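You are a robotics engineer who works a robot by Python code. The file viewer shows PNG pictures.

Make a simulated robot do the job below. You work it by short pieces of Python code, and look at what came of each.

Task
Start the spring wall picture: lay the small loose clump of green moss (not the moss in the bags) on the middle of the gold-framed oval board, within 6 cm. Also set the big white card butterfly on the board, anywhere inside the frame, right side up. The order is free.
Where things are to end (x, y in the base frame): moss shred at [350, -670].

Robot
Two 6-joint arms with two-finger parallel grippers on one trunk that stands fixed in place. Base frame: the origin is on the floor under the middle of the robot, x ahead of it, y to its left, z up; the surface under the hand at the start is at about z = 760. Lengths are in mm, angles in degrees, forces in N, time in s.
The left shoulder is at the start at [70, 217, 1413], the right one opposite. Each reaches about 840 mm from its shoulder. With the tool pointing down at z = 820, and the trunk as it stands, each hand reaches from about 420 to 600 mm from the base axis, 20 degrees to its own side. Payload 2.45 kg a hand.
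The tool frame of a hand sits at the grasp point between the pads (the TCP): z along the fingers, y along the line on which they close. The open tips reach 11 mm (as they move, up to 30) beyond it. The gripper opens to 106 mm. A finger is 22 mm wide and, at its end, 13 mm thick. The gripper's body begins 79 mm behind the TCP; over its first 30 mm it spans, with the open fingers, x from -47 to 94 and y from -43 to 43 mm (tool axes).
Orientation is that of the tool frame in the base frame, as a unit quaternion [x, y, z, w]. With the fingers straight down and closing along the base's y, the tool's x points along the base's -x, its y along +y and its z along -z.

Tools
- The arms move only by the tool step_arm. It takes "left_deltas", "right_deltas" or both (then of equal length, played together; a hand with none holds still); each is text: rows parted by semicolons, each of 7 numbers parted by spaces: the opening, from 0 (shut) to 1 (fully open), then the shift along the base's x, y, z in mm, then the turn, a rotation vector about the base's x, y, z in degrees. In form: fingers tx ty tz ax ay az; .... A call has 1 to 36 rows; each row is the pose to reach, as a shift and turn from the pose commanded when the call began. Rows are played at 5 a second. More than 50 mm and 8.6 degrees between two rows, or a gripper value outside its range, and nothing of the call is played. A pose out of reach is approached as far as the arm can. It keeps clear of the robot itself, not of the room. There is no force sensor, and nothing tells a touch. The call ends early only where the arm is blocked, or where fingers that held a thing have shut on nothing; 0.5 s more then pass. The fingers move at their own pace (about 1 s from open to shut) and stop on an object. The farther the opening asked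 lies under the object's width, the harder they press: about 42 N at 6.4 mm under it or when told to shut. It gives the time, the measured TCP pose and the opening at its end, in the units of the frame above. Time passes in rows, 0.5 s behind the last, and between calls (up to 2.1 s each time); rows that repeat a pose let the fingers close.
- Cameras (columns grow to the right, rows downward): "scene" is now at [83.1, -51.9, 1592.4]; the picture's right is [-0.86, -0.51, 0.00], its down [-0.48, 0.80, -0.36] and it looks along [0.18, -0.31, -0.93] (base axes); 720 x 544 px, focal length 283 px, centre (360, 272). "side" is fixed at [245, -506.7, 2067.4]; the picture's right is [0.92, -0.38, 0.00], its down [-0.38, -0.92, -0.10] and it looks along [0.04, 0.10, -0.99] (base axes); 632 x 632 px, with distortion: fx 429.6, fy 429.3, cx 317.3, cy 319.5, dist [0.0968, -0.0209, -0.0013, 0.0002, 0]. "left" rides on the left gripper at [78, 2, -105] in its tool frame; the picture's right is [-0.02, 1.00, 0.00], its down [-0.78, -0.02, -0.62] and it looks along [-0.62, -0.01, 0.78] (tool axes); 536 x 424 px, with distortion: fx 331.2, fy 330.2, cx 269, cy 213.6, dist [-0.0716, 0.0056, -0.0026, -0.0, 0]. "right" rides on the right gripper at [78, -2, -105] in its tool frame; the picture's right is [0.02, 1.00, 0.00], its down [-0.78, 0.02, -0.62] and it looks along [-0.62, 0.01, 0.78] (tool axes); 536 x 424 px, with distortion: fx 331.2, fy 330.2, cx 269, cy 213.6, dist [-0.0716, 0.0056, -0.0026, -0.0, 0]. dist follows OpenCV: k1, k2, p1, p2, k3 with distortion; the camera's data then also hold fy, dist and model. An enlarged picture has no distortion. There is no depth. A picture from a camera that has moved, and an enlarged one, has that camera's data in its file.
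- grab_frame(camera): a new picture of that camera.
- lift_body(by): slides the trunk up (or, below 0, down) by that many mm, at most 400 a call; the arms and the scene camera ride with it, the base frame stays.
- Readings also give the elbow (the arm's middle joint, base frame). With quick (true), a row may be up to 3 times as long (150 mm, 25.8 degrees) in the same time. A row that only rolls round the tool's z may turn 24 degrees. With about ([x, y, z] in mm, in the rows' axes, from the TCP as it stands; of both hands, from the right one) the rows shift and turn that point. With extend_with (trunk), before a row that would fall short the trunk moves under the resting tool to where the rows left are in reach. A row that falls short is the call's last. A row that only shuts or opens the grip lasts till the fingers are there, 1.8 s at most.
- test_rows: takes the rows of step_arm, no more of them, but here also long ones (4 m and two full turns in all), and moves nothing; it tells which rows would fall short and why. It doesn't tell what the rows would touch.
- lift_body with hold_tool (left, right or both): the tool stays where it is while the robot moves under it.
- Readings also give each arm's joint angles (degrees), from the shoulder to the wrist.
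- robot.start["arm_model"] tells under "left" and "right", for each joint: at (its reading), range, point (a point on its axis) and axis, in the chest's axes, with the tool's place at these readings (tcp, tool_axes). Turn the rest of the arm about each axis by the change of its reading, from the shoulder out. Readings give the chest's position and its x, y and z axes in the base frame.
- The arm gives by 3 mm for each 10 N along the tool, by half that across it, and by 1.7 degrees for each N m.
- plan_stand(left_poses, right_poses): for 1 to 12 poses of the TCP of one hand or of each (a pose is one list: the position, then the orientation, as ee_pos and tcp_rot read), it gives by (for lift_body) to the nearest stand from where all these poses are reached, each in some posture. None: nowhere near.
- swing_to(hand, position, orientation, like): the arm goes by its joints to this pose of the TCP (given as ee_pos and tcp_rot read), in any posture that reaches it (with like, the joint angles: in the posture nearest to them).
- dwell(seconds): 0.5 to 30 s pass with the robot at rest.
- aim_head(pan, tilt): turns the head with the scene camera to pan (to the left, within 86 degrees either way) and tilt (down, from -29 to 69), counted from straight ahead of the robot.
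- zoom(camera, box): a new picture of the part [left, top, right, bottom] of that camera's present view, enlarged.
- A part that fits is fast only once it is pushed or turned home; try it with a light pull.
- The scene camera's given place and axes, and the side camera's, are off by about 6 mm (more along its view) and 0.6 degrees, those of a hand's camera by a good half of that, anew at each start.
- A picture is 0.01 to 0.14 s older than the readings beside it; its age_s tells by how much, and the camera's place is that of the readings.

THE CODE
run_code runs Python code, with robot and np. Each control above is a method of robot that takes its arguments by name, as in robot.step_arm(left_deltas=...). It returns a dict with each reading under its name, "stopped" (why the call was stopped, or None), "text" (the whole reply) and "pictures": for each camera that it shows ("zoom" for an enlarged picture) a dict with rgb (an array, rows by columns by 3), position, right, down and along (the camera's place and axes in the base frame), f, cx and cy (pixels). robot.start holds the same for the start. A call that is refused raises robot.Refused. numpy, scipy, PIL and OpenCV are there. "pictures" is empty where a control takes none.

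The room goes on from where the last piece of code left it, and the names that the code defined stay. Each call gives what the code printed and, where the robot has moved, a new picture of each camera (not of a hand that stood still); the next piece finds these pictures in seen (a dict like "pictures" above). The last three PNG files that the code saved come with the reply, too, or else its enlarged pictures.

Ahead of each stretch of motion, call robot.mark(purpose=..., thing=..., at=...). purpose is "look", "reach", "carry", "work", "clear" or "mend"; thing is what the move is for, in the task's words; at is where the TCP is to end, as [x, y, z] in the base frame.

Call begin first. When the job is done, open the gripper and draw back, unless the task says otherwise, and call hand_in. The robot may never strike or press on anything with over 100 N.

Request:
begin()

```text
The code runs in /workdir/runs/start0.
t: 0.0
left_ee_pos: [531.2, 216.1, 950.6]
left_tcp_rot: [-0.001, 1.0, 0.001, -0.001]
left_finger_gap: 106.1
left_joint angles: [21.4, 0.0, 0.0, 77.9, 0.1, -99.2, 0.0]
left_elbow: [205.2, 217.4, 1147.8]
right_ee_pos: [310.0, -445.4, 938.3]
right_tcp_rot: [0.0, 1.0, 0.001, -0.001]
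right_finger_gap: 105.8
right_joint angles: [-41.1, 80.8, 0.0, 107.3, 67.3, -53.6, 21.3]
right_elbow: [62.1, -508.5, 1357.7]
trunk travel left (down, up): [-885.0, 55.0]
chest position: [3.1, -1.5, 1411.7]
chest axes: [[1.0, 0.0, -0.0023], [0.0, 1.0, 0.0012], [0.0023, -0.0012, 1.0]]
head pan, tilt: [-59.4, 68.8]
at 0 s; pictures: scene, right, left, side
```

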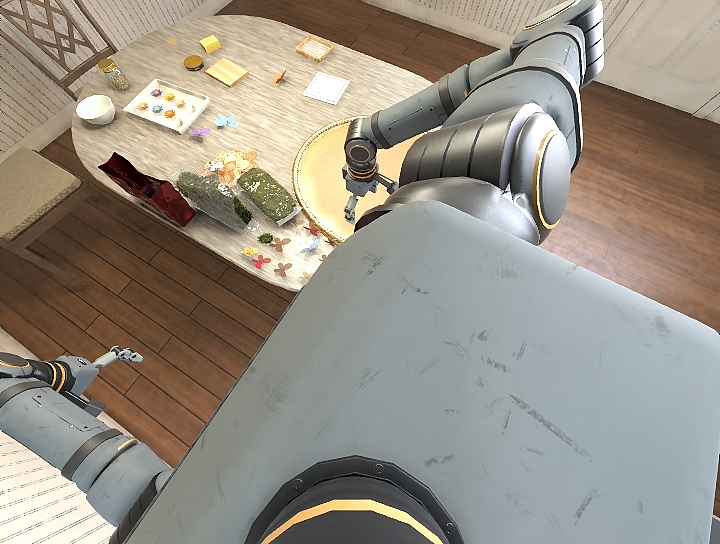

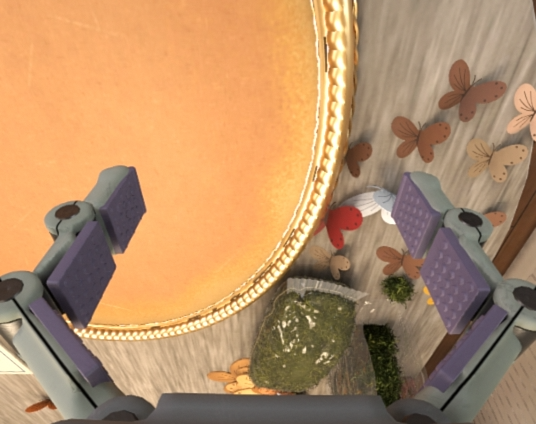

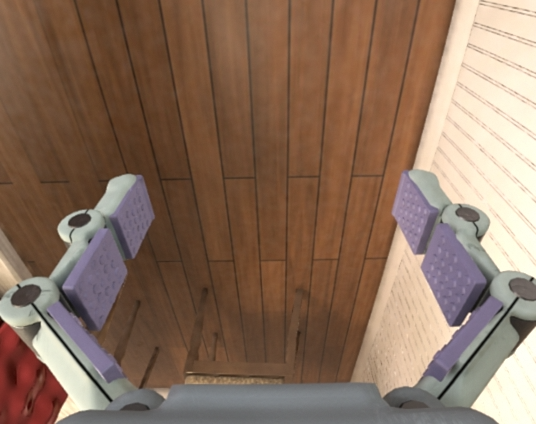

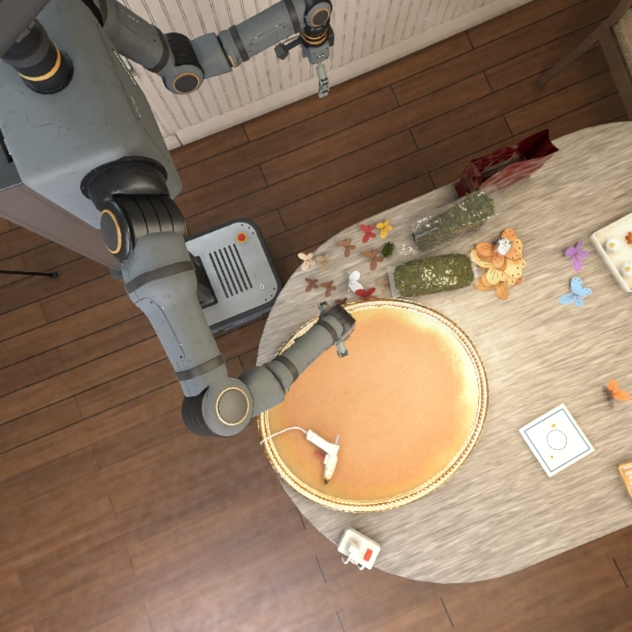

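```python
from PIL import Image
def save(p,name): Image.fromarray(p['rgb']).save(name)
print(robot.start.keys())
z1=robot.zoom(camera="side",box=[290,205,420,335])['pictures']['zoom']; save(z1,'z1.png')
z2=robot.zoom(camera="scene",box=[230,195,350,295])['pictures']['zoom']; save(z2,'z2.png')
z3=robot.zoom(camera="right",box=[300,150,470,320])['pictures']['zoom']; save(z3,'z3.png')
for z in (z1,z2,z3): print({k:v for k,v in z.items() if k!='rgb'}, z['rgb'].shape)
print(robot.start['arm_model'])
```

```text
dict_keys(['stopped', 'text', 't', 'left_ee_pos', 'left_tcp_rot', 'left_finger_gap', 'left_joint angles', 'left_elbow', 'right_ee_pos', 'right_tcp_rot', 'right_finger_gap', 'right_joint angles', 'right_elbow', 'trunk travel left (down, up)', 'chest position', 'chest axes', 'head pan, tilt', 'pictures', 'arm_model'])
{'position': array([ 245. , -506.7, 2067.4]), 'right': array([ 0.9241, -0.3821,  0.    ]), 'down': array([-0.38  , -0.9191, -0.1039]), 'along': array([ 0.0397,  0.096 , -0.9946]), 'f': 2097.1, 'cx': 133.2, 'cy': 555.4, 'age_s': 0.081} (632, 632, 3)
{'position': array([  83.1,  -51.9, 1592.4]), 'right': array([-0.8606, -0.5092,  0.0013]), 'down': array([-0.4755,  0.8026, -0.3603]), 'along': array([ 0.1824, -0.3107, -0.9328]), 'f': 1540.9, 'cx': 740.8, 'cy': 418.9, 'age_s': 0.026} (544, 720, 3)
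{'position': array([ 232.8, -447.6, 1043.4]), 'right': array([-0.0217,  0.9998,  0.    ]), 'down': array([0.7836, 0.017 , 0.621 ]), 'along': array([ 0.6208,  0.0135, -0.7838]), 'f': 790.0, 'cx': -18.0, 'cy': 155.8, 'age_s': 0.024} (421, 536, 3)
{'left': {'at': [21.42, 0.04, 0.0, 77.88, 0.05, -99.23, -0.01], 'range': [[-66.0, 170.0], [-23.0, 147.0], [0.0, 0.0], [2.0, 144.0], [-164.0, 164.0], [-115.0, 55.0], [-172.0, 172.0]], 'point': [[66.8, 149.4, 0.4], [66.8, 218.4, 0.3], [99.6, 218.4, -82.7], [203.6, 218.3, -265.6], [310.2, 218.3, -277.9], [526.5, 218.4, -241.9], [526.7, 218.3, -296.9]], 'axis': [[0.0, -1.0, 0.0012], [0.9301, 0.0004, 0.3674], [0.0, 0.0, 0.0], [0.0003, -1.0, 0.0005], [-0.9865, -0.0004, -0.1638], [0.0001, -1.0, 0.0014], [-0.0035, 0.0014, 1.0]], 'slides': [False, False, False, False, False, False, False], 'tcp': [527.3, 218.1, -458.9], 'tool_axes': [[-1.0, 0.0, -0.0035], [0.0, 1.0, -0.0014], [0.0035, -0.0014, -1.0]]}, 'right': {'at': [-41.1, 80.8, 0.0, 107.27, 67.33, -53.64, 21.34], 'range': [[-66.0, 170.0], [-23.0, 147.0], [0.0, 0.0], [2.0, 144.0], [-164.0, 164.0], [-115.0, 55.0], [-172.0, 172.0]], 'point': [[66.8, -146.0, 0.8], [66.8, -215.0, 0.9], [57.4, -303.1, -9.8], [57.9, -508.8, -54.1], [139.2, -506.5, -124.2], [304.1, -442.4, -253.7], [304.3, -442.5, -308.7]], 'axis': [[0.0, -1.0, 0.0012], [-0.755, 0.0008, 0.6557], [0.0, 0.0, 0.0], [0.6473, -0.1589, 0.7455], [0.7521, 0.2924, -0.5907], [0.364, -0.9314, 0.0024], [0.0034, -0.0013, -1.0]], 'slides': [False, False, False, False, False, False, False], 'tcp': [304.8, -442.7, -470.7], 'tool_axes': [[-1.0, -0.0001, -0.0034], [-0.0001, 1.0, -0.0013], [0.0034, -0.0013, -1.0]]}}
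at 0 s; pictures: z1.png, z2.png, z3.png
```

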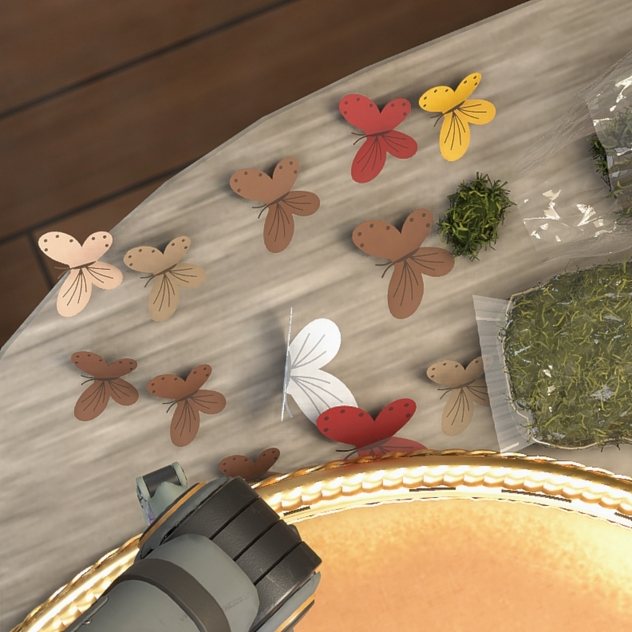

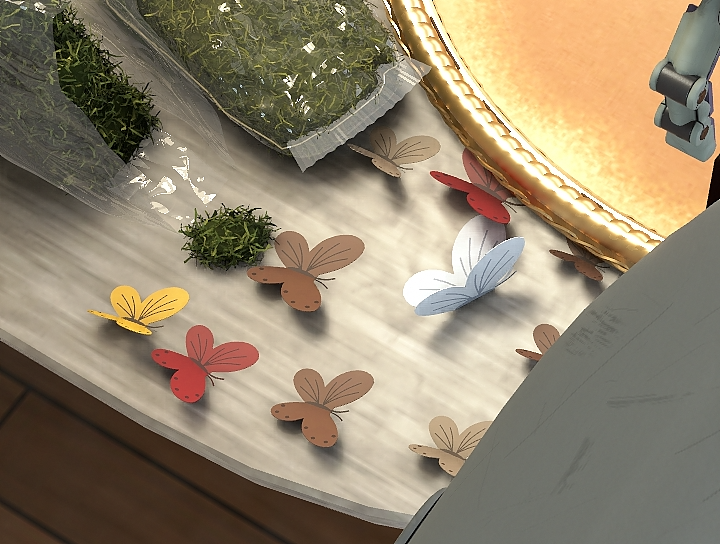

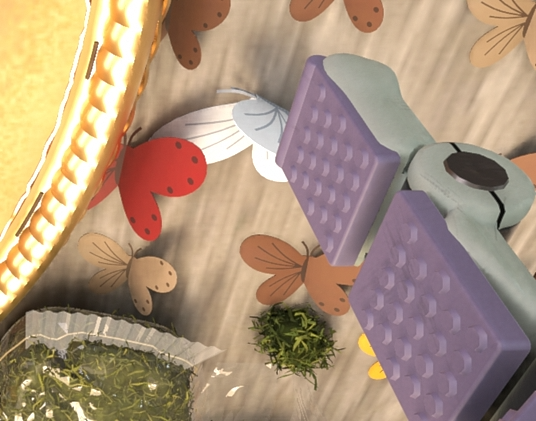

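```python
a1=robot.zoom(camera="side",box=[335,260,385,310])['pictures']['zoom']; save(a1,'z1.png')
a2=robot.zoom(camera="scene",box=[288,222,332,256])['pictures']['zoom']; save(a2,'z2.png')
a3=robot.zoom(camera="side",box=[440,190,632,382])['pictures']['zoom']; save(a3,'z3.png')
for z in (a1,a2,a3): print({k:v for k,v in z.items() if k!='rgb'}, z['rgb'].shape)
```

```text
{'position': array([ 245. , -506.7, 2067.4]), 'right': array([ 0.9241, -0.3821,  0.    ]), 'down': array([-0.38  , -0.9191, -0.1039]), 'along': array([ 0.0397,  0.096 , -0.9946]), 'f': 5434.9, 'cx': -222.9, 'cy': 751.6, 'age_s': 0.081} (632, 632, 3)
{'position': array([  83.1,  -51.9, 1592.4]), 'right': array([-0.8606, -0.5092,  0.0013]), 'down': array([-0.4755,  0.8026, -0.3603]), 'along': array([ 0.1824, -0.3107, -0.9328]), 'f': 4531.9, 'cx': 1160.0, 'cy': 800.0, 'age_s': 0.026} (544, 720, 3)
{'position': array([ 245. , -506.7, 2067.4]), 'right': array([ 0.9241, -0.3821,  0.    ]), 'down': array([-0.38  , -0.9191, -0.1039]), 'along': array([ 0.0397,  0.096 , -0.9946]), 'f': 1433.3, 'cx': -388.4, 'cy': 424.8, 'age_s': 0.081} (632, 632, 3)
at 0 s; pictures: z1.png, z2.png, z3.png
```

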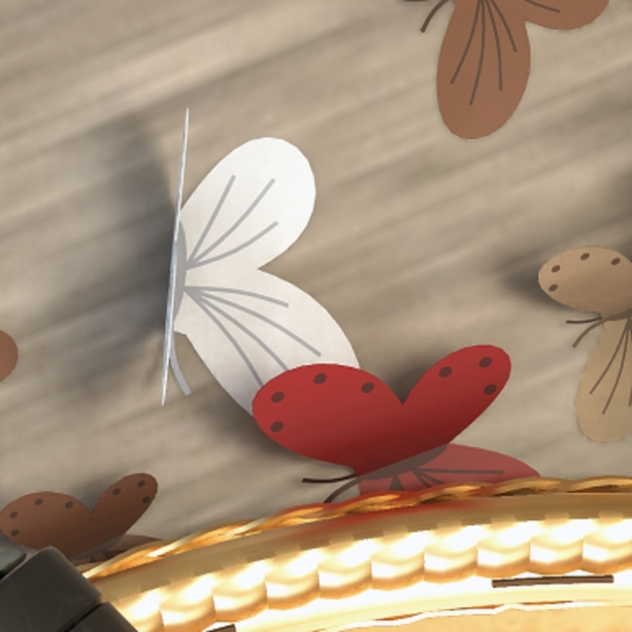

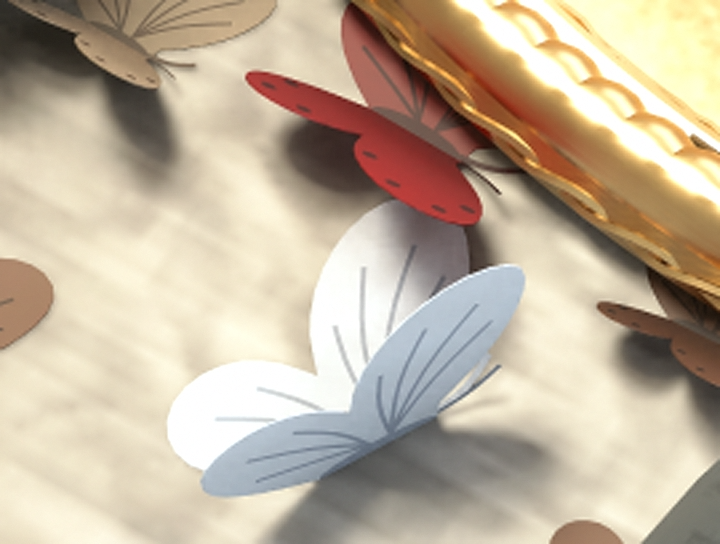

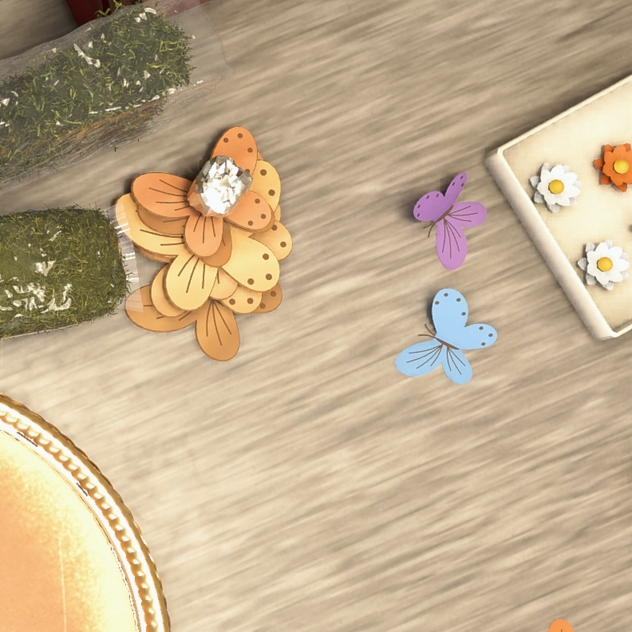

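```python
def ray(p,u,v):
    d=p['right']*(u-p['cx'])/p['f']+p['down']*(v-p['cy'])/p['f']+p['along']
    return np.array(p['position'],float),d/np.linalg.norm(d)
def onz(p,u,v,z):
    o,d=ray(p,u,v); return o+d*(z-o[2])/d[2]
def tri(*obs):
    A=np.zeros((3,3));b=np.zeros(3);rs=[ray(*o) for o in obs]
    for o,d in rs:
        M=np.eye(3)-np.outer(d,d);A+=M;b+=M@o
    x=np.linalg.solve(A,b)
    return x.round(1),[round(np.linalg.norm(np.cross(x-o,d)),1) for o,d in rs]
def proj(p,X):
    r=np.array(X)-p['position'];w=r@p['along']
    return np.array([p['cx']+p['f']*(r@p['right'])/w,p['cy']+p['f']*(r@p['down'])/w])
np.set_printoptions(suppress=True,precision=1)
print('moss',tri((z1,477,216),(z2,229,237),(z3,294,341)), tri((z1,477,216),(z3,294,341)),tri((z2,229,237),(z3,294,341)))
print('brown body',tri((z1,402,259),(z2,304,273),(z3,305,268)))
print('tan body',tri((z1,461,388),(z2,388,158),(z3,129,270)))
print('white flat tip hind',onz(a1,285,139,760),onz(a2,168,425,760))
print('white root',onz(a1,183,278,760),onz(a2,385,438,760))
print('raised fore tip',tri((a1,163,403),(a2,522,272)))
print('raised hind tip',tri((a1,188,109),(a2,203,487)))
print('red fore tip',tri((a1,253,405),(a2,479,218),(z3,200,150)))
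print('red hind tip',tri((a1,500,350),(a2,246,76),(z3,150,238)))
for u,v in [(188,109),(163,403),(285,139),(316,195),(258,268),(358,365),(250,412),(180,225),(178,330)]:
    print(u,v,onz(a1,u,v,760),onz(a1,u,v,800))
b1=robot.zoom(camera="side",box=[245,280,505,540])['pictures']['zoom']; save(b1,'z1.png')
b2=robot.zoom(camera="right",box=[320,175,420,255])['pictures']['zoom']; save(b2,'z2.png')
b3=robot.zoom(camera="side",box=[365,227,411,273])['pictures']['zoom']; save(b3,'z3.png')
```

```text
moss (array([ 576. , -268.6,  767. ]), [np.float64(6.2), np.float64(6.7), np.float64(1.3)]) (array([ 582.8, -264.8,  762.4]), [np.float64(1.3), np.float64(1.3)]) (array([ 569. , -271.3,  771.2]), [np.float64(2.4), np.float64(2.4)])
brown body (array([ 524. , -274.4,  761.5]), [np.float64(4.7), np.float64(5.1), np.float64(2.0)])
tan body (array([ 525.2, -364.8,  763.6]), [np.float64(4.3), np.float64(4.7), np.float64(2.0)])
white flat tip hind [ 469.7 -288.7  760. ] [ 461.  -296.7  760. ]
white root [ 433.1 -311.   760. ] [ 421.5 -316.8  760. ]
raised fore tip (array([ 406.8, -345.3,  800.7]), [np.float64(5.1), np.float64(5.1)])
raised hind tip (array([ 442.1, -279.9,  783. ]), [np.float64(5.6), np.float64(5.6)])
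red fore tip (array([ 426.5, -354.2,  791.4]), [np.float64(6.7), np.float64(6.9), np.float64(1.3)])
red hind tip (array([ 489.8, -362.6,  778.1]), [np.float64(5.5), np.float64(5.2), np.float64(1.0)])
188 109 [ 450.6 -272.7  760. ] [ 444.3 -279.9  800. ]
163 403 [ 416.6 -337.5  760. ] [ 411.4 -342.7  800. ]
285 139 [ 469.7 -288.7  760. ] [ 462.8 -295.4  800. ]
316 195 [ 471.2 -304.4  760. ] [ 464.3 -310.6  800. ]
258 268 [ 451.  -315.7  760. ] [ 444.7 -321.5  800. ]
358 365 [ 464.2 -347.1  760. ] [ 457.5 -352.   800. ]
250 412 [ 435.3 -347.7  760. ] [ 429.5 -352.5  800. ]
180 225 [ 437.6 -298.6  760. ] [ 431.7 -304.9  800. ]
178 330 [ 427.  -322.3  760. ] [ 421.4 -328.   800. ]
at 0 s; pictures: z1.png, z2.png, z3.png
```

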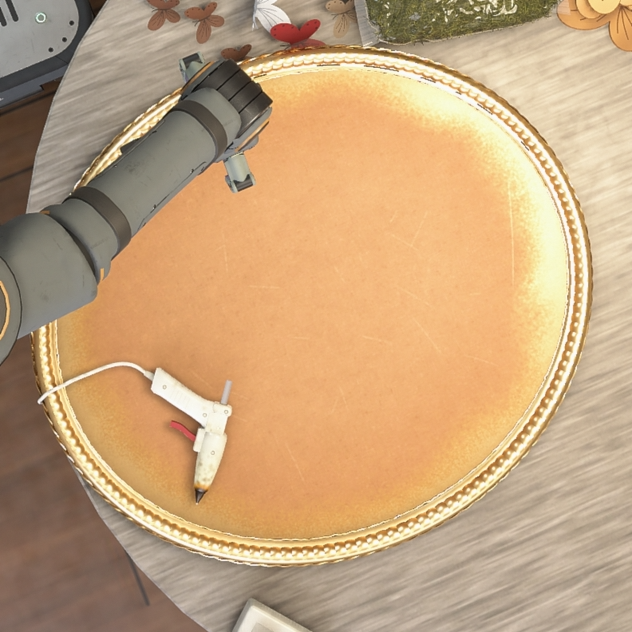

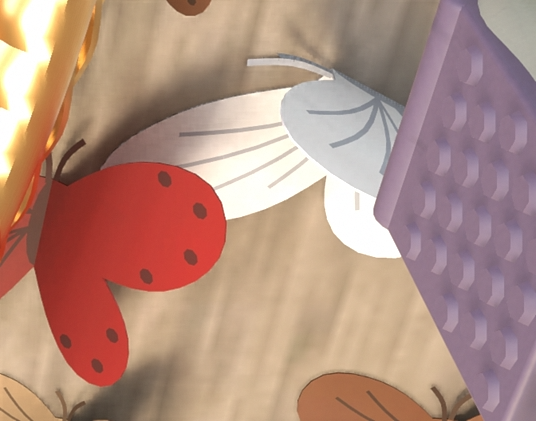

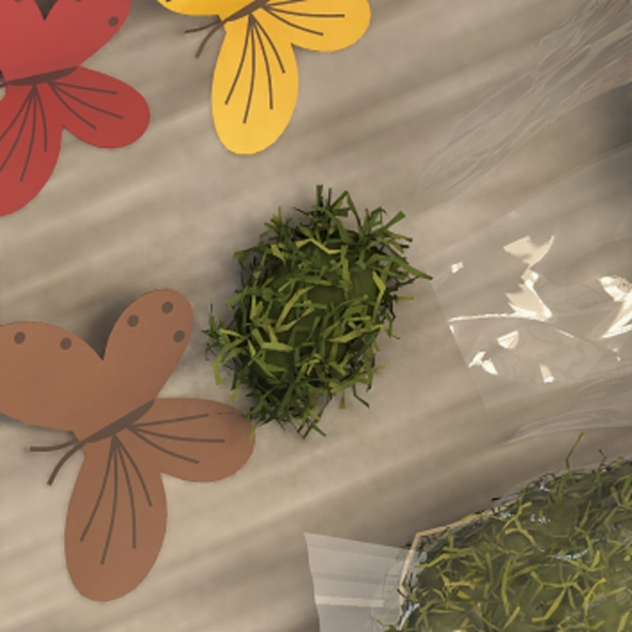

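```python
from scipy.spatial.transform import Rotation as R
R0=R.from_quat([0,1,0,0])
def Q(yaw): return list((R.from_euler('z',yaw,degrees=True)*R0).as_quat())
poses=[[578,-267,788]+Q(28),[578,-267,870]+Q(28),[350,-670,800]+Q(10),[350,-670,870]+Q(10),[422,-328,795]+Q(62),[422,-328,880]+Q(62),[400,-530,810]+Q(50)]
r=robot.plan_stand(right_poses=poses); print(r['text'])
for p in poses:
    print(np.round(p[:3]),robot.plan_stand(right_poses=[p])['text'])
# board outline
for u,v in [(31,345),(593,280),(350,46),(290,567)]: print(onz(b1,u,v,775))
print(onz(b1,312,306,775))
```

```text
by: None
[ 578 -267  788] by: -300.0
[ 578 -267  870] by: -200.0
[ 350 -670  800] by: -200.0
[ 350 -670  870] by: -100.0
[ 422 -328  795] by: -100.0
[ 422 -328  880] by: 0.0
[ 400 -530  810] by: -200.0
[  20.9 -589.4  775. ]
[ 675.3 -776.7  775. ]
[ 518.  -403.2  775. ]
[ 207.4 -943.   775. ]
[ 350.1 -675.7  775. ]
at 0 s; pictures: scene, side
```

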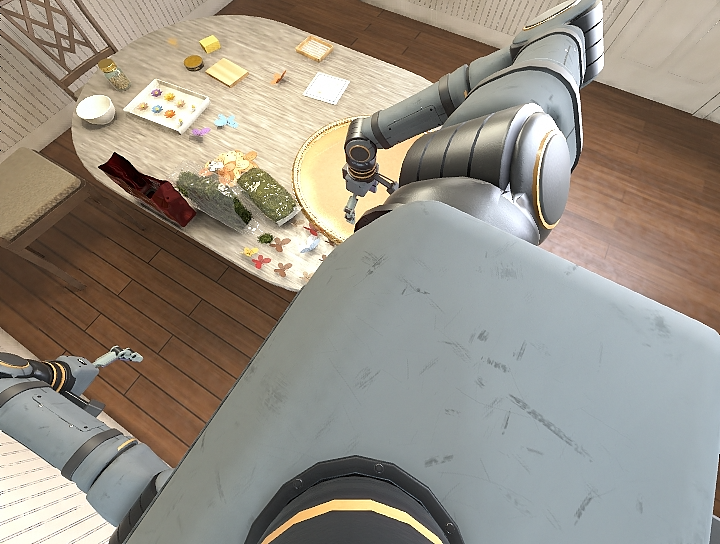

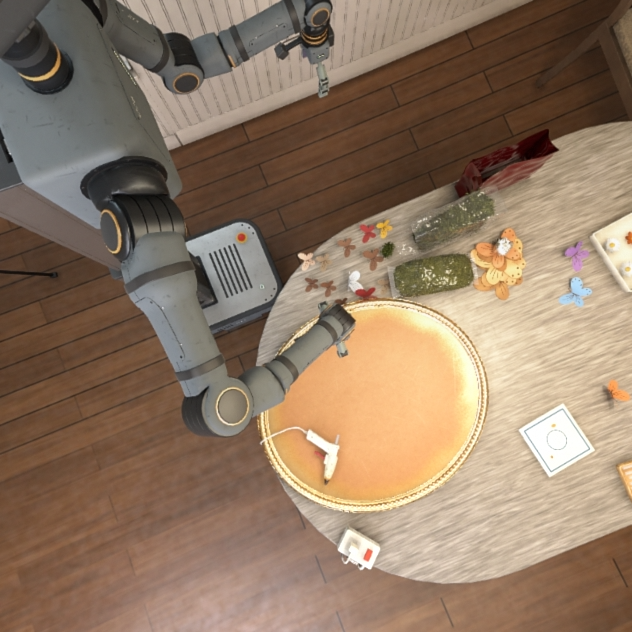

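```python
from scipy.optimize import least_squares
am=robot.start['arm_model']['right']
at=np.array(am['at']);rg=np.array(am['range']);P=np.array(am['point']);AX=np.array(am['axis'])
ch0=np.array(robot.start['chest position']);CA=np.array(robot.start['chest axes']).T
idx=[0,1,3,4,5,6]
def fk(q,dz=0,allpts=False):
    Rm=np.eye(3);t=np.zeros(3);pts=[]
    for i in range(7):
        pts.append(Rm@P[i]+t)
        if i==2: continue
        Ri=R.from_rotvec(AX[i]/np.linalg.norm(AX[i])*np.radians(q[i]-at[i])).as_matrix()
        t=Rm@(P[i]-Ri@P[i])+t;Rm=Rm@Ri
    c=ch0+[0,0,dz]
    pos=CA@(Rm@np.array(am['tcp'])+t)+c; Ro=CA@Rm@np.array(am['tool_axes']).T
    if allpts: return pos,Ro,[CA@p+c for p in pts]
    return pos,Ro
def ik(pos,Rt,dz,q0=at):
    def f(x):
        q=np.zeros(7);q[idx]=x;p,Ro=fk(q,dz)
        return np.r_[p-pos,200*R.from_matrix(Ro@Rt.as_matrix().T).as_rotvec()]
    s=least_squares(f,np.clip(np.array(q0)[idx],rg[idx,0]+.1,rg[idx,1]-.1),bounds=(rg[idx,0],rg[idx,1]))
    q=np.zeros(7);q[idx]=s.x
    return q,np.linalg.norm(s.fun)
print(fk(at))
for dz in (-150,-200,-250,-300):
    print(dz)
    for p in [[310,-445,938]+Q(0)]+poses:
        q,e=ik(np.array(p[:3]),R.from_quat(p[3:]),dz); print('  ',p[:3],q,round(e,1),fk(q,dz,True)[2][3])
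```

```text
(array([ 306.8, -443.6,  939.8]), array([[-1., -0.,  0.],
       [-0.,  1., -0.],
       [-0., -0., -1.]]))
-150
   [310, -445, 938] [-21.6  90.    0.  112.   82.7 -81.6  23.3] 55.7 [  97.4 -514.1 1251.3]
   [578, -267, 788] [ 33.    5.9   0.   57.7   4.9 -90.8 -31.1] 0.0 [ 255.8 -246.8 1029.9]
   [578, -267, 870] [  33.9    6.7    0.    70.8    5.8 -104.8  -30.3] 0.0 [ 259.1 -251.3 1033.2]
   [350, -670, 800] [  4.9  59.4   0.   50.2  62.6 -75.  -44.8] 0.0 [ 112.3 -472.6 1113.8]
   [350, -670, 870] [ -8.   73.5   0.   62.4  78.9 -75.3 -37.3] 0.0 [  87.4 -501.7 1174.1]
   [422, -328, 795] [ -0.1  24.1   0.   99.5  24.4 -98.6 -58.1] 0.0 [  99.1 -337.8  990.4]
   [422, -328, 880] [   3.1   31.2    0.   110.    33.4 -110.   -51.1] 0.0 [ 113.2 -370.7 1009.6]
   [400, -530, 810] [ -3.1  55.3   0.   80.3  56.2 -81.4 -58.1] 0.0 [  90.2 -461.2 1091.5]
-200
   [310, -445, 938] [-12.4  90.    0.  113.   86.4 -92.3  23.3] 65.2 [  98.8 -514.1 1205.9]
   [578, -267, 788] [ 33.    6.4   0.   66.5   5.4 -99.6 -30.6] 0.0 [ 255.6 -249.6  980.2]
   [578, -267, 870] [-48.6 147.    0.  101.3 164.  -17.8 -40.5] 101.1 [ 276.7 -378.6 1355. ]
   [350, -670, 800] [ -3.8  68.8   0.   59.6  73.4 -76.1 -39.1] 0.0 [  92.2 -493.9 1102.8]
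   [350, -670, 870] [-23.9  90.    0.   65.9 100.4 -69.1 -36.1] 4.0 [  96.9 -514.1 1200.2]
   [422, -328, 795] [   1.3   28.2    0.   106.2   29.3 -105.5  -54.1] 0.0 [ 105.4 -357.   950.6]
   [422, -328, 880] [-43.1 144.6   0.  114.2 121.8 -29.8 -33.4] 0.0 [ 257.2 -389.  1369. ]
   [400, -530, 810] [-51.7 114.7   0.   86.8 118.3 -39.7 -54.6] 0.0 [ 186.  -486.8 1266.1]
-250
   [310, -445, 938] [  -2.8   90.     0.   113.4   90.3 -101.9   23.5] 69.5 [  99.4 -514.1 1160.8]
   [578, -267, 788] [  34.6    6.9    0.    72.8    5.9 -107.5  -30.1] 0.0 [ 262.  -252.1  935.8]
   [578, -267, 870] [-42.9 147.    0.  101.1 164.  -24.5 -39.1] 94.1 [ 261.3 -378.6 1325. ]
   [350, -670, 800] [-18.9  84.1   0.   66.   92.6 -70.4 -35.5] 0.0 [  88.  -512.5 1123.7]
   [350, -670, 870] [-14.6  90.    0.   64.3  96.7 -79.8 -36.5] 13.9 [  98.5 -514.1 1154.7]
   [422, -328, 795] [-50.1 147.    0.  111.6 122.2 -24.1 -33.1] 1.0 [ 280.3 -378.6 1299.6]
   [422, -328, 880] [-33.2 141.1   0.  117.  122.3 -38.4 -34.7] 0.0 [ 221.5 -403.2 1339.9]
   [400, -530, 810] [-30.8  99.6   0.   91.6  98.7 -58.9 -48.1] 0.0 [ 120.8 -509.9 1189.7]
-300
   [310, -445, 938] [   7.2   90.     0.   113.2   94.2 -110.4   23.7] 68.2 [  99.2 -514.1 1115.9]
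   [578, -267, 788] [-46.5 147.    0.  101.2 164.  -20.2 -40. ] 98.2 [ 271.4 -378.6 1262.3]
   [578, -267, 870] [-36.6 147.    0.  101.3 162.4 -30.8 -36.2] 90.7 [ 242.6 -378.6 1294.7]
   [350, -670, 800] [-18.4  90.    0.   64.8  98.3 -75.6 -36.4] 10.5 [  98.  -514.1 1102.8]
   [350, -670, 870] [ -5.   90.    0.   63.5  92.6 -89.5 -36.6] 18.8 [  99.4 -514.1 1109.6]
   [422, -328, 795] [-40.1 143.4   0.  115.2 121.7 -32.4 -33.7] 0.0 [ 246.4 -393.9 1276. ]
   [422, -328, 880] [-24.1 139.4   0.  118.2 125.1 -46.6 -36.9] 0.0 [ 189.  -410.3 1306.3]
   [400, -530, 810] [-14.2  90.    0.   92.3  89.6 -77.5 -47.6] 8.3 [  98.6 -514.1 1104.9]
at 0 s; pictures: none, as the robot has not moved
```

```python
qd=np.array([20,20,0,80,20,-90,-40.])
for dz in (-80,-100,-120):
    print(dz)
    for p in poses:
        q,e=ik(np.array(p[:3]),R.from_quat(p[3:]),dz,qd); print('  ',p[:3],q,round(e,1))
def chk(wps,dz,q,n=6):
    for a,b in zip(wps[:-1],wps[1:]):
        for s in np.linspace(0,1,n+1)[1:]:
            w=np.array(a)*(1-s)+np.array(b)*s
            q,e=ik(w[:3],R.from_quat(Q(w[3])),dz,q); print(w,q,round(e,1))
    return q
q=chk([[310,-445,938,0],[575,-268,965,28]],0,at,10)
print()
q=chk([[578,-267,788,28],[578,-267,860,28],[350,-670,860,10],[350,-670,800,10]],-110,q,6)
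```

```text
-80
   [578, -267, 788] [ 37.8   5.1   0.   37.3   4.1 -75.2 -32.2] 0.0
   [578, -267, 870] [ 32.8   6.    0.   60.1   5.  -93.  -31. ] 0.0
   [350, -670, 800] [ 23.7  48.5   0.   23.3  48.4 -66.5 -58.6] 0.0
   [350, -670, 870] [  4.9  59.4   0.   50.2  62.6 -75.  -44.8] 0.0
   [422, -328, 795] [  0.3  19.1   0.   87.6  19.1 -88.  -62.8] 0.0
   [422, -328, 880] [   0.2   25.3    0.   101.7   25.7 -100.7  -57. ] 0.0
   [400, -530, 810] [  2.5  44.5   0.   67.7  46.  -76.7 -65.9] 0.0
-100
   [578, -267, 788] [ 35.5   5.3   0.   44.8   4.4 -80.4 -31.8] 0.0
   [578, -267, 870] [ 32.8   6.2   0.   63.7   5.3 -96.6 -30.8] 0.0
   [350, -670, 800] [ 15.7  51.6   0.   34.9  53.2 -70.4 -53. ] 0.0
   [350, -670, 870] [  1.4  62.9   0.   54.4  66.6 -75.8 -42.3] 0.0
   [422, -328, 795] [ -0.1  20.4   0.   91.3  20.4 -91.1 -61.5] 0.0
   [422, -328, 880] [   0.7   26.9    0.   104.3   27.7 -103.5  -55.4] 0.0
   [400, -530, 810] [  0.7  47.3   0.   71.8  48.6 -78.4 -63.6] 0.0
-120
   [578, -267, 788] [ 34.1   5.5   0.   50.6   4.6 -84.8 -31.5] 0.0
   [578, -267, 870] [ 33.    6.4   0.   66.8   5.5 -99.9 -30.6] 0.0
   [350, -670, 800] [ 10.7  54.6   0.   42.2  57.  -72.7 -49.3] 0.0
   [350, -670, 870] [ -2.   66.7   0.   58.   71.  -76.1 -40.1] 0.0
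   [422, -328, 795] [ -0.3  21.8   0.   94.8  21.9 -94.2 -60.2] 0.0
   [422, -328, 880] [   1.5   28.6    0.   106.8   29.9 -106.2  -53.7] 0.0
   [400, -530, 810] [ -0.9  50.3   0.   75.4  51.4 -79.9 -61.3] 0.0
[ 336.5 -427.3  940.7    2.8] [-24.7  60.4   0.  105.1  55.6 -73.3  10.8] 0.0
[ 363.  -409.6  943.4    5.6] [-15.7  49.8   0.  103.2  47.8 -83.    4.5] 0.0
[ 389.5 -391.9  946.1    8.4] [ -8.2  41.1   0.  100.7  40.6 -89.9  -1.4] 0.0
[ 416.  -374.2  948.8   11.2] [ -1.6  33.7   0.   97.6  33.8 -94.7  -7. ] 0.0
[ 442.5 -356.5  951.5   14. ] [  4.3  27.3   0.   93.9  27.5 -97.8 -12.2] 0.0
[ 469.  -338.8  954.2   16.8] [  9.9  21.8   0.   89.6  21.8 -99.5 -17. ] 0.0
[ 495.5 -321.1  956.9   19.6] [  15.3   17.     0.    84.5   16.7 -100.1  -21.2] 0.0
[ 522.  -303.4  959.6   22.4] [ 20.7  12.9   0.   78.7  12.2 -99.6 -24.9] 0.0
[ 548.5 -285.7  962.3   25.2] [ 26.2   9.4   0.   71.9   8.5 -98.3 -28.1] 0.0
[ 575. -268.  965.   28.] [ 32.    6.3   0.   63.9   5.4 -96.1 -30.8] 0.0

[ 578. -267.  800.   28.] [ 34.    5.5   0.   51.2   4.6 -85.3 -31.5] 0.0
[ 578. -267.  812.   28.] [ 33.4   5.7   0.   54.1   4.7 -87.7 -31.3] 0.0
[ 578. -267.  824.   28.] [ 33.1   5.8   0.   56.8   4.9 -90.  -31.2] 0.0
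[ 578. -267.  836.   28.] [ 32.8   5.9   0.   59.3   5.  -92.3 -31. ] 0.0
[ 578. -267.  848.   28.] [ 32.7   6.1   0.   61.6   5.1 -94.5 -30.9] 0.0
[ 578. -267.  860.   28.] [ 32.8   6.2   0.   63.7   5.3 -96.6 -30.8] 0.0
[ 540.  -334.2  860.    25. ] [ 25.3  16.2   0.   72.8  14.8 -98.7 -29.8] 0.0
[ 502.  -401.3  860.    22. ] [ 18.6  27.8   0.   77.4  26.4 -97.3 -27.9] 0.0
[ 464.  -468.5  860.    19. ] [ 12.   39.8   0.   78.   38.9 -92.7 -26.6] 0.0
[ 426.  -535.7  860.    16. ] [  5.5  51.    0.   74.8  50.9 -85.9 -27.8] 0.0
[ 388.  -602.8  860.    13. ] [  0.6  59.4   0.   67.4  61.2 -79.3 -32.7] 0.0
[ 350. -670.  860.   10.] [  1.4  62.9   0.   54.4  66.6 -75.8 -42.3] 0.0
[ 350. -670.  850.   10.] [  3.1  61.1   0.   52.4  64.6 -75.5 -43.5] 0.0
[ 350. -670.  840.   10.] [  4.9  59.4   0.   50.2  62.6 -75.  -44.8] 0.0
[ 350. -670.  830.   10.] [  6.7  57.8   0.   47.8  60.7 -74.4 -46.2] 0.0
[ 350. -670.  820.   10.] [  8.6  56.1   0.   45.1  58.9 -73.6 -47.7] 0.0
[ 350. -670.  810.   10.] [ 10.7  54.6   0.   42.2  57.  -72.7 -49.3] 0.0
[ 350. -670.  800.   10.] [ 13.   53.1   0.   38.8  55.1 -71.6 -51. ] 0.0
at 0 s; pictures: none, as the robot has not moved
```

```python
from scipy.interpolate import PchipInterpolator
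cur=dict(p=np.array(robot.start['right_ee_pos'],float),yaw=0.0,g=1.0)
def rows_to(wps,vmax=40,wmax=7,nmin=2):
    W=np.array([list(cur['p'])+[cur['yaw'],cur['g']]]+[list(w) for w in wps],float)
    seg=np.maximum(np.maximum(np.linalg.norm(np.diff(W[:,:3],axis=0),axis=1)/vmax,np.abs(np.diff(W[:,3]))/wmax),0.05)
    s=np.r_[0,np.cumsum(seg)]; f=PchipInterpolator(s,W)
    n=max(nmin,int(np.ceil(s[-1]*1.3)))
    t=np.linspace(0,1,n+1)[1:]; t=0.45*t+0.55*(3*t**2-2*t**3)
    X=f(t*s[-1])
    return '; '.join(f"{np.clip(x[4],0,1):.3f} {x[0]-W[0,0]:.1f} {x[1]-W[0,1]:.1f} {x[2]-W[0,2]:.1f} 0 0 {x[3]-W[0,3]:.2f}" for x in X),W[-1]
def show(r):
    print({k:r[k] for k in ['stopped','t','right_ee_pos','right_tcp_rot','right_finger_gap','right_joint angles','chest position']})
def go(wps,**k):
    rows,end=rows_to(wps,**k)
    r=robot.step_arm(right_deltas=rows); show(r)
    cur.update(p=end[:3].copy(),yaw=end[3],g=end[4]); return r
rows,_=rows_to([[577,-267,975,28,0.52]])
t=robot.test_rows(right_deltas=rows); print(t['text'])
```

```text
every row is in reach
at 0 s; pictures: scene, side
```

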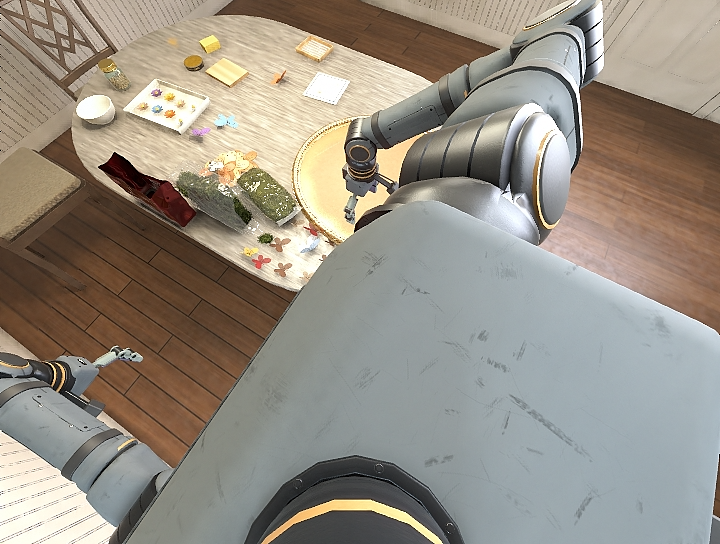

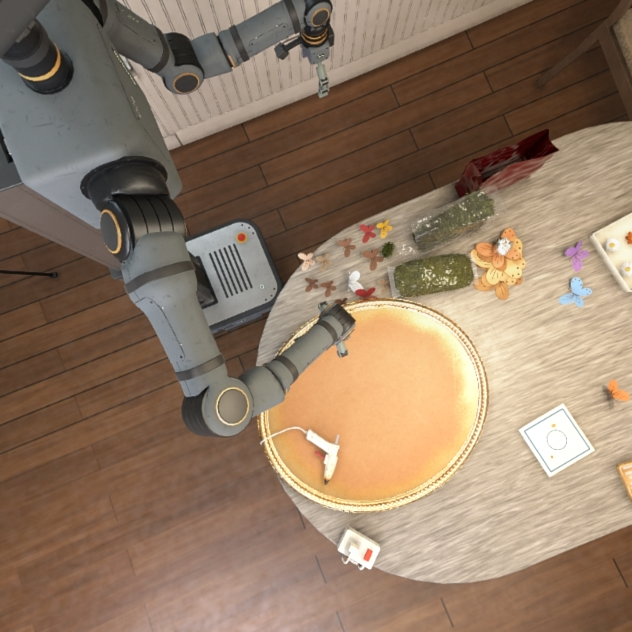

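```python
start_side=z1
robot.mark(purpose="reach",thing="loose clump of green moss",at=[577,-267,865])
r1=go([[577,-267,975,28,0.52]])
h1=r1['pictures'].get('right')
r2=robot.lift_body(by=-110); show(r2)
cur['p'][2]-=110
if h1: save(h1,'z1.png')
```

```text
{'stopped': None, 't': 3.5, 'right_ee_pos': [573.2, -265.1, 978.6], 'right_tcp_rot': [-0.242, 0.97, 0.0, -0.001], 'right_finger_gap': 54.8, 'right_joint angles': [31.0, 6.3, 0.0, 68.2, 5.4, -99.1, -30.4], 'chest position': [5.3, 0.3, 1412.3]}
{'stopped': None, 't': 5.5, 'right_ee_pos': [572.9, -266.5, 868.9], 'right_tcp_rot': [-0.242, 0.97, 0.0, -0.001], 'right_finger_gap': 54.8, 'right_joint angles': [31.0, 6.3, 0.0, 68.2, 5.4, -99.2, -30.4], 'chest position': [4.3, -0.6, 1302.4]}
at 5 s; pictures: scene, right, left, side
```

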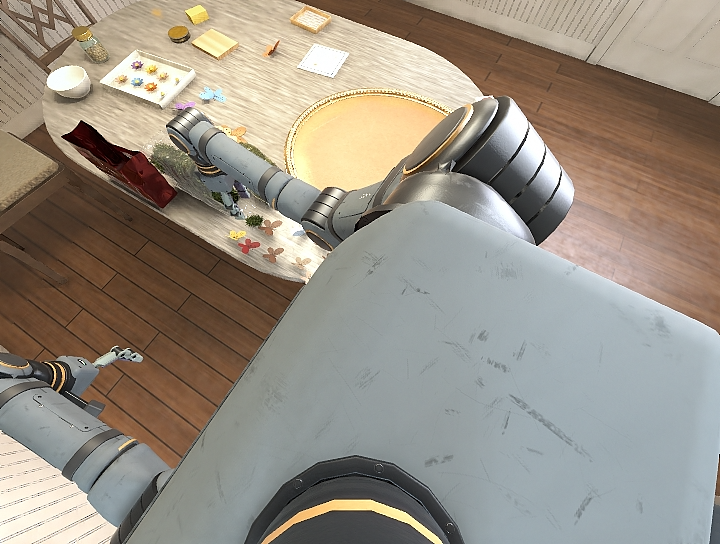

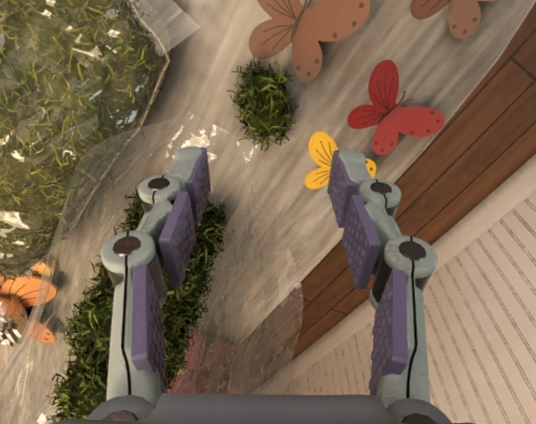

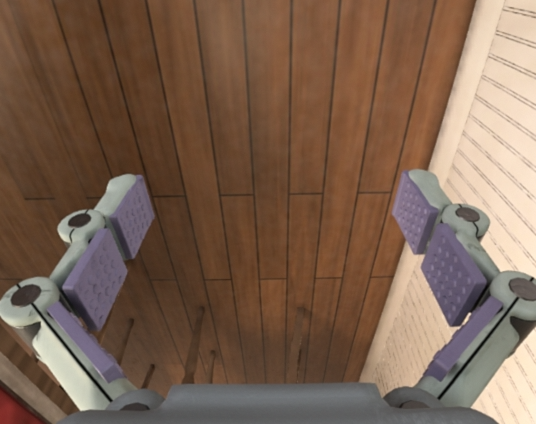

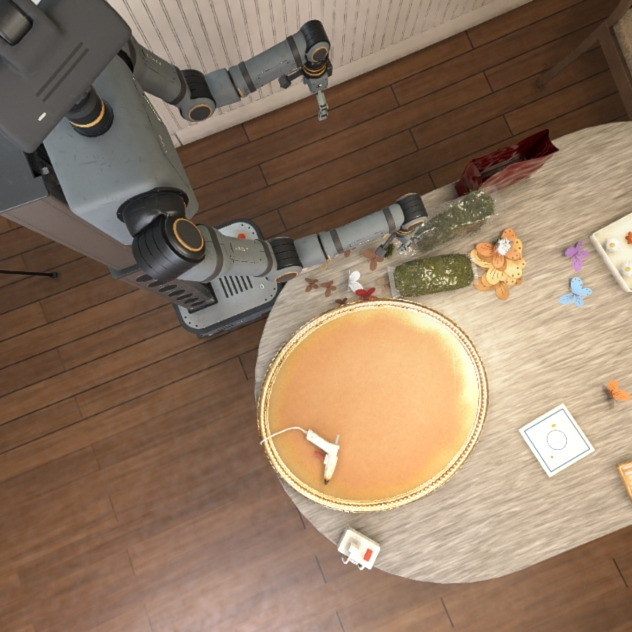

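```python
c1=robot.zoom(camera="right",box=[160,0,400,190])['pictures']['zoom']; save(c1,'z1.png')
c2=robot.zoom(camera="right",box=[290,40,460,175])['pictures']['zoom']; save(c2,'z2.png')
c3=robot.zoom(camera="scene",box=[200,170,300,250])['pictures']['zoom']; save(c3,'z3.png')
print({k:v for k,v in c1.items() if k!='rgb'})
print({k:v for k,v in seen['right'].items() if k!='rgb'})
```

```text
{'position': array([ 506.7, -305.4,  974.1]), 'right': array([-0.5,  0.9,  0. ]), 'down': array([0.7, 0.4, 0.6]), 'along': array([ 0.5,  0.3, -0.8]), 'f': 702.4, 'cx': 243.2, 'cy': 471.3, 'age_s': 0.053}
{'position': array([ 506.7, -305.4,  974.1]), 'right': array([-0.5,  0.9,  0. ]), 'down': array([0.7, 0.4, 0.6]), 'along': array([ 0.5,  0.3, -0.8]), 'f': 331.2, 'cx': 269.0, 'cy': 213.6, 'fy': 330.2, 'dist': array([-0.1,  0. , -0. , -0. ,  0. ]), 'model': 'radial', 'age_s': 0.053}
at 5 s; pictures: z1.png, z2.png, z3.png
```

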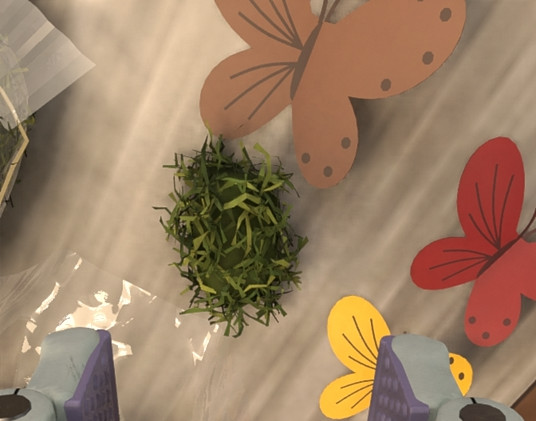

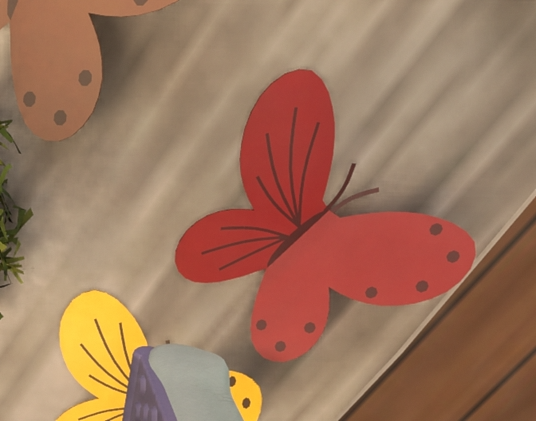

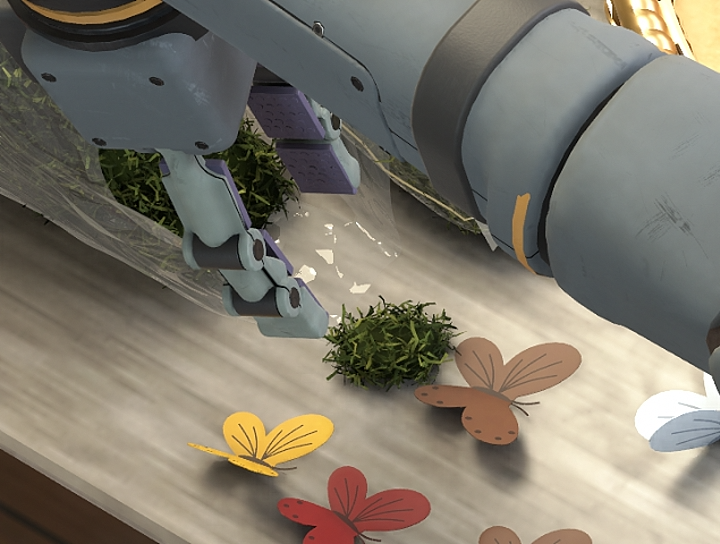

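```python
print('moss',tri((c1,233,235),(z3,294,341)))
print('brown vein root',tri((c1,300,62),(z3,301,268)))
print('brown notch flat',tri((c1,250,47),(z3,272,275)))
print('brown dot',tri((c1,327,171),(z3,339,309),(b3,180,337)))
print('bag corner',tri((c1,95,66),(z3,224,350)))
tcp=np.array(r2['right_ee_pos']);Rt=R.from_quat(r2['right_tcp_rot']).as_matrix()
def tool_on_y(p,u,v,y,tcp,Rt):
    o,d=ray(p,u,v);o=Rt.T@(o-tcp);d=Rt.T@d
    return o+d*(y-o[1])/d[1]
def tool_on_x(p,u,v,x,tcp,Rt):
    o,d=ray(p,u,v);o=Rt.T@(o-tcp);d=Rt.T@d
    return o+d*(x-o[0])/d[0]
for u,v,y in [(110,331,-27.4),(382,338,27.4)]:
    print(tool_on_y(c1,u,v,y,tcp,Rt),tool_on_x(c1,u,v,11,tcp,Rt))
m=onz(c1,233,235,770);print(m)
def rel(X): return Rt.T@(X-m)
for n,u,v,z in [('moss L',170,225,768),('moss R',298,250,768),('core L',185,230,768),('core R',285,245,768),('top',225,145,768),('bot',238,325,768),('brown hind raised',328,188,778),('yellow',325,325,761),('yellow top',350,296,761),('film',68,250,762),('film2',225,330,762),('red',412,270,761)]:
    print(n,onz(c1,u,v,z),rel(onz(c1,u,v,z)))
```

```text
moss (array([ 571.3, -272.4,  772. ]), [np.float64(0.1), np.float64(0.1)])
brown vein root (array([ 525.7, -277.6,  761.7]), [np.float64(0.1), np.float64(0.1)])
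brown notch flat (array([ 529.3, -291.4,  763.2]), [np.float64(0.7), np.float64(0.7)])
brown dot (array([ 545.4, -258.1,  772.6]), [np.float64(2.2), np.float64(2.1), np.float64(3.6)])
bag corner (array([ 545.3, -321.5,  798.6]), [np.float64(0.5), np.float64(0.5)])
[ 13.6 -27.4  17.3] [ 11.  -28.4  22.4]
[ 8.  27.4 27.6] [11.  26.  21.8]
[ 572.  -272.2  770. ]
moss L [ 579.1 -289.3  768. ] [  1.8 -18.5   2. ]
moss R [ 567.1 -252.7  768. ] [-4.8 19.5  2. ]
core L [ 578.3 -284.9  768. ] [  0.4 -14.2   2. ]
core R [ 567.7 -256.9  768. ] [-3.4 15.5  2. ]
top [ 552.  -285.7  768. ] [24.  -2.5  2. ]
bot [ 597.4 -256.4  768. ] [-29.8   2.    1.9]
brown hind raised [ 545.7 -257.3  778. ] [16.2 25.5 -8. ]
yellow [ 586.3 -229.6  761. ] [-32.7  30.9   9. ]
yellow top [ 573.8 -228.2  761. ] [-22.2  38.    9. ]
film [ 603.5 -313.   762. ] [ -8.7 -50.8   8. ]
film2 [ 603.7 -257.9  762. ] [-34.7  -2.3   7.9]
red [ 557.  -216.1  761. ] [-13.1  56.5   9. ]
at 5 s; pictures: none, as the robot has not moved
```

```python
cur['p']=np.array(r2['right_ee_pos'],float)
g=m+Rt@np.array([-3,1,0]); g[2]=790; print(g)
robot.mark(purpose="reach",thing="loose clump of green moss",at=[float(x) for x in g])
rows,end=rows_to([[g[0],g[1],825,28,0.50],[g[0],g[1],g[2],28,0.49]],vmax=20)
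last=rows.split('; ')[-1].split(' ',1)[1]
rows+=f"; 0.21 {last}"
print(rows)
r3=robot.step_arm(right_deltas=rows); show(r3)
cur.update(p=end[:3].copy(),g=0.21)
```

```text
[ 574.2 -269.9  790. ]
0.515 0.4 -1.1 -9.1 0 0 0.00; 0.508 0.9 -2.4 -23.0 0 0 0.00; 0.502 1.3 -3.3 -39.4 0 0 0.00; 0.496 1.3 -3.4 -55.8 0 0 0.00; 0.492 1.3 -3.4 -69.7 0 0 0.00; 0.490 1.3 -3.4 -78.9 0 0 0.00; 0.21 1.3 -3.4 -78.9 0 0 0.00
{'stopped': None, 't': 7.7, 'right_ee_pos': [575.8, -270.2, 789.4], 'right_tcp_rot': [-0.242, 0.97, 0.002, 0.002], 'right_finger_gap': 22.6, 'right_joint angles': [32.6, 5.9, 0.0, 51.7, 5.1, -84.2, -31.8], 'chest position': [4.2, -0.6, 1302.5]}
at 8 s; pictures: scene, right, side
```

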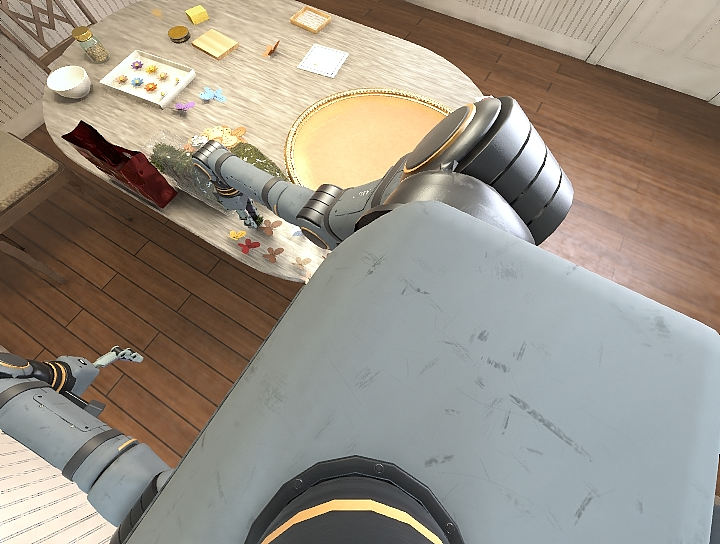

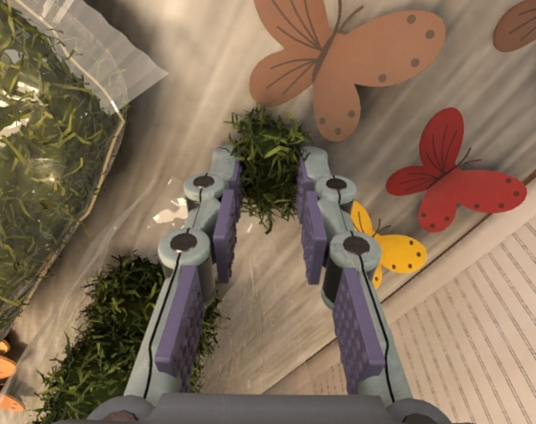

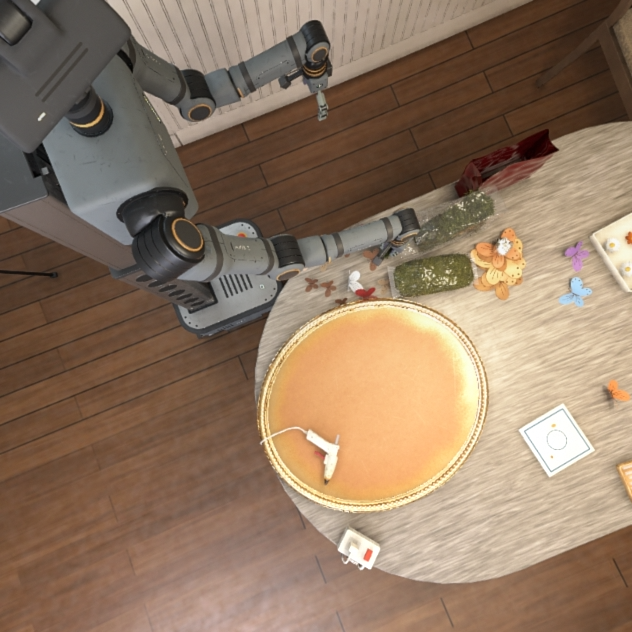

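```python
d1=robot.zoom(camera="right",box=[180,90,360,240])['pictures']['zoom']; save(d1,'z1.png')
d2=robot.zoom(camera="scene",box=[228,195,288,240])['pictures']['zoom']; save(d2,'z2.png')
d3=robot.zoom(camera="scene",box=[280,80,450,208])['pictures']['zoom']; save(d3,'z3.png')
```

```text
at 8 s; pictures: z1.png, z2.png, z3.png
```

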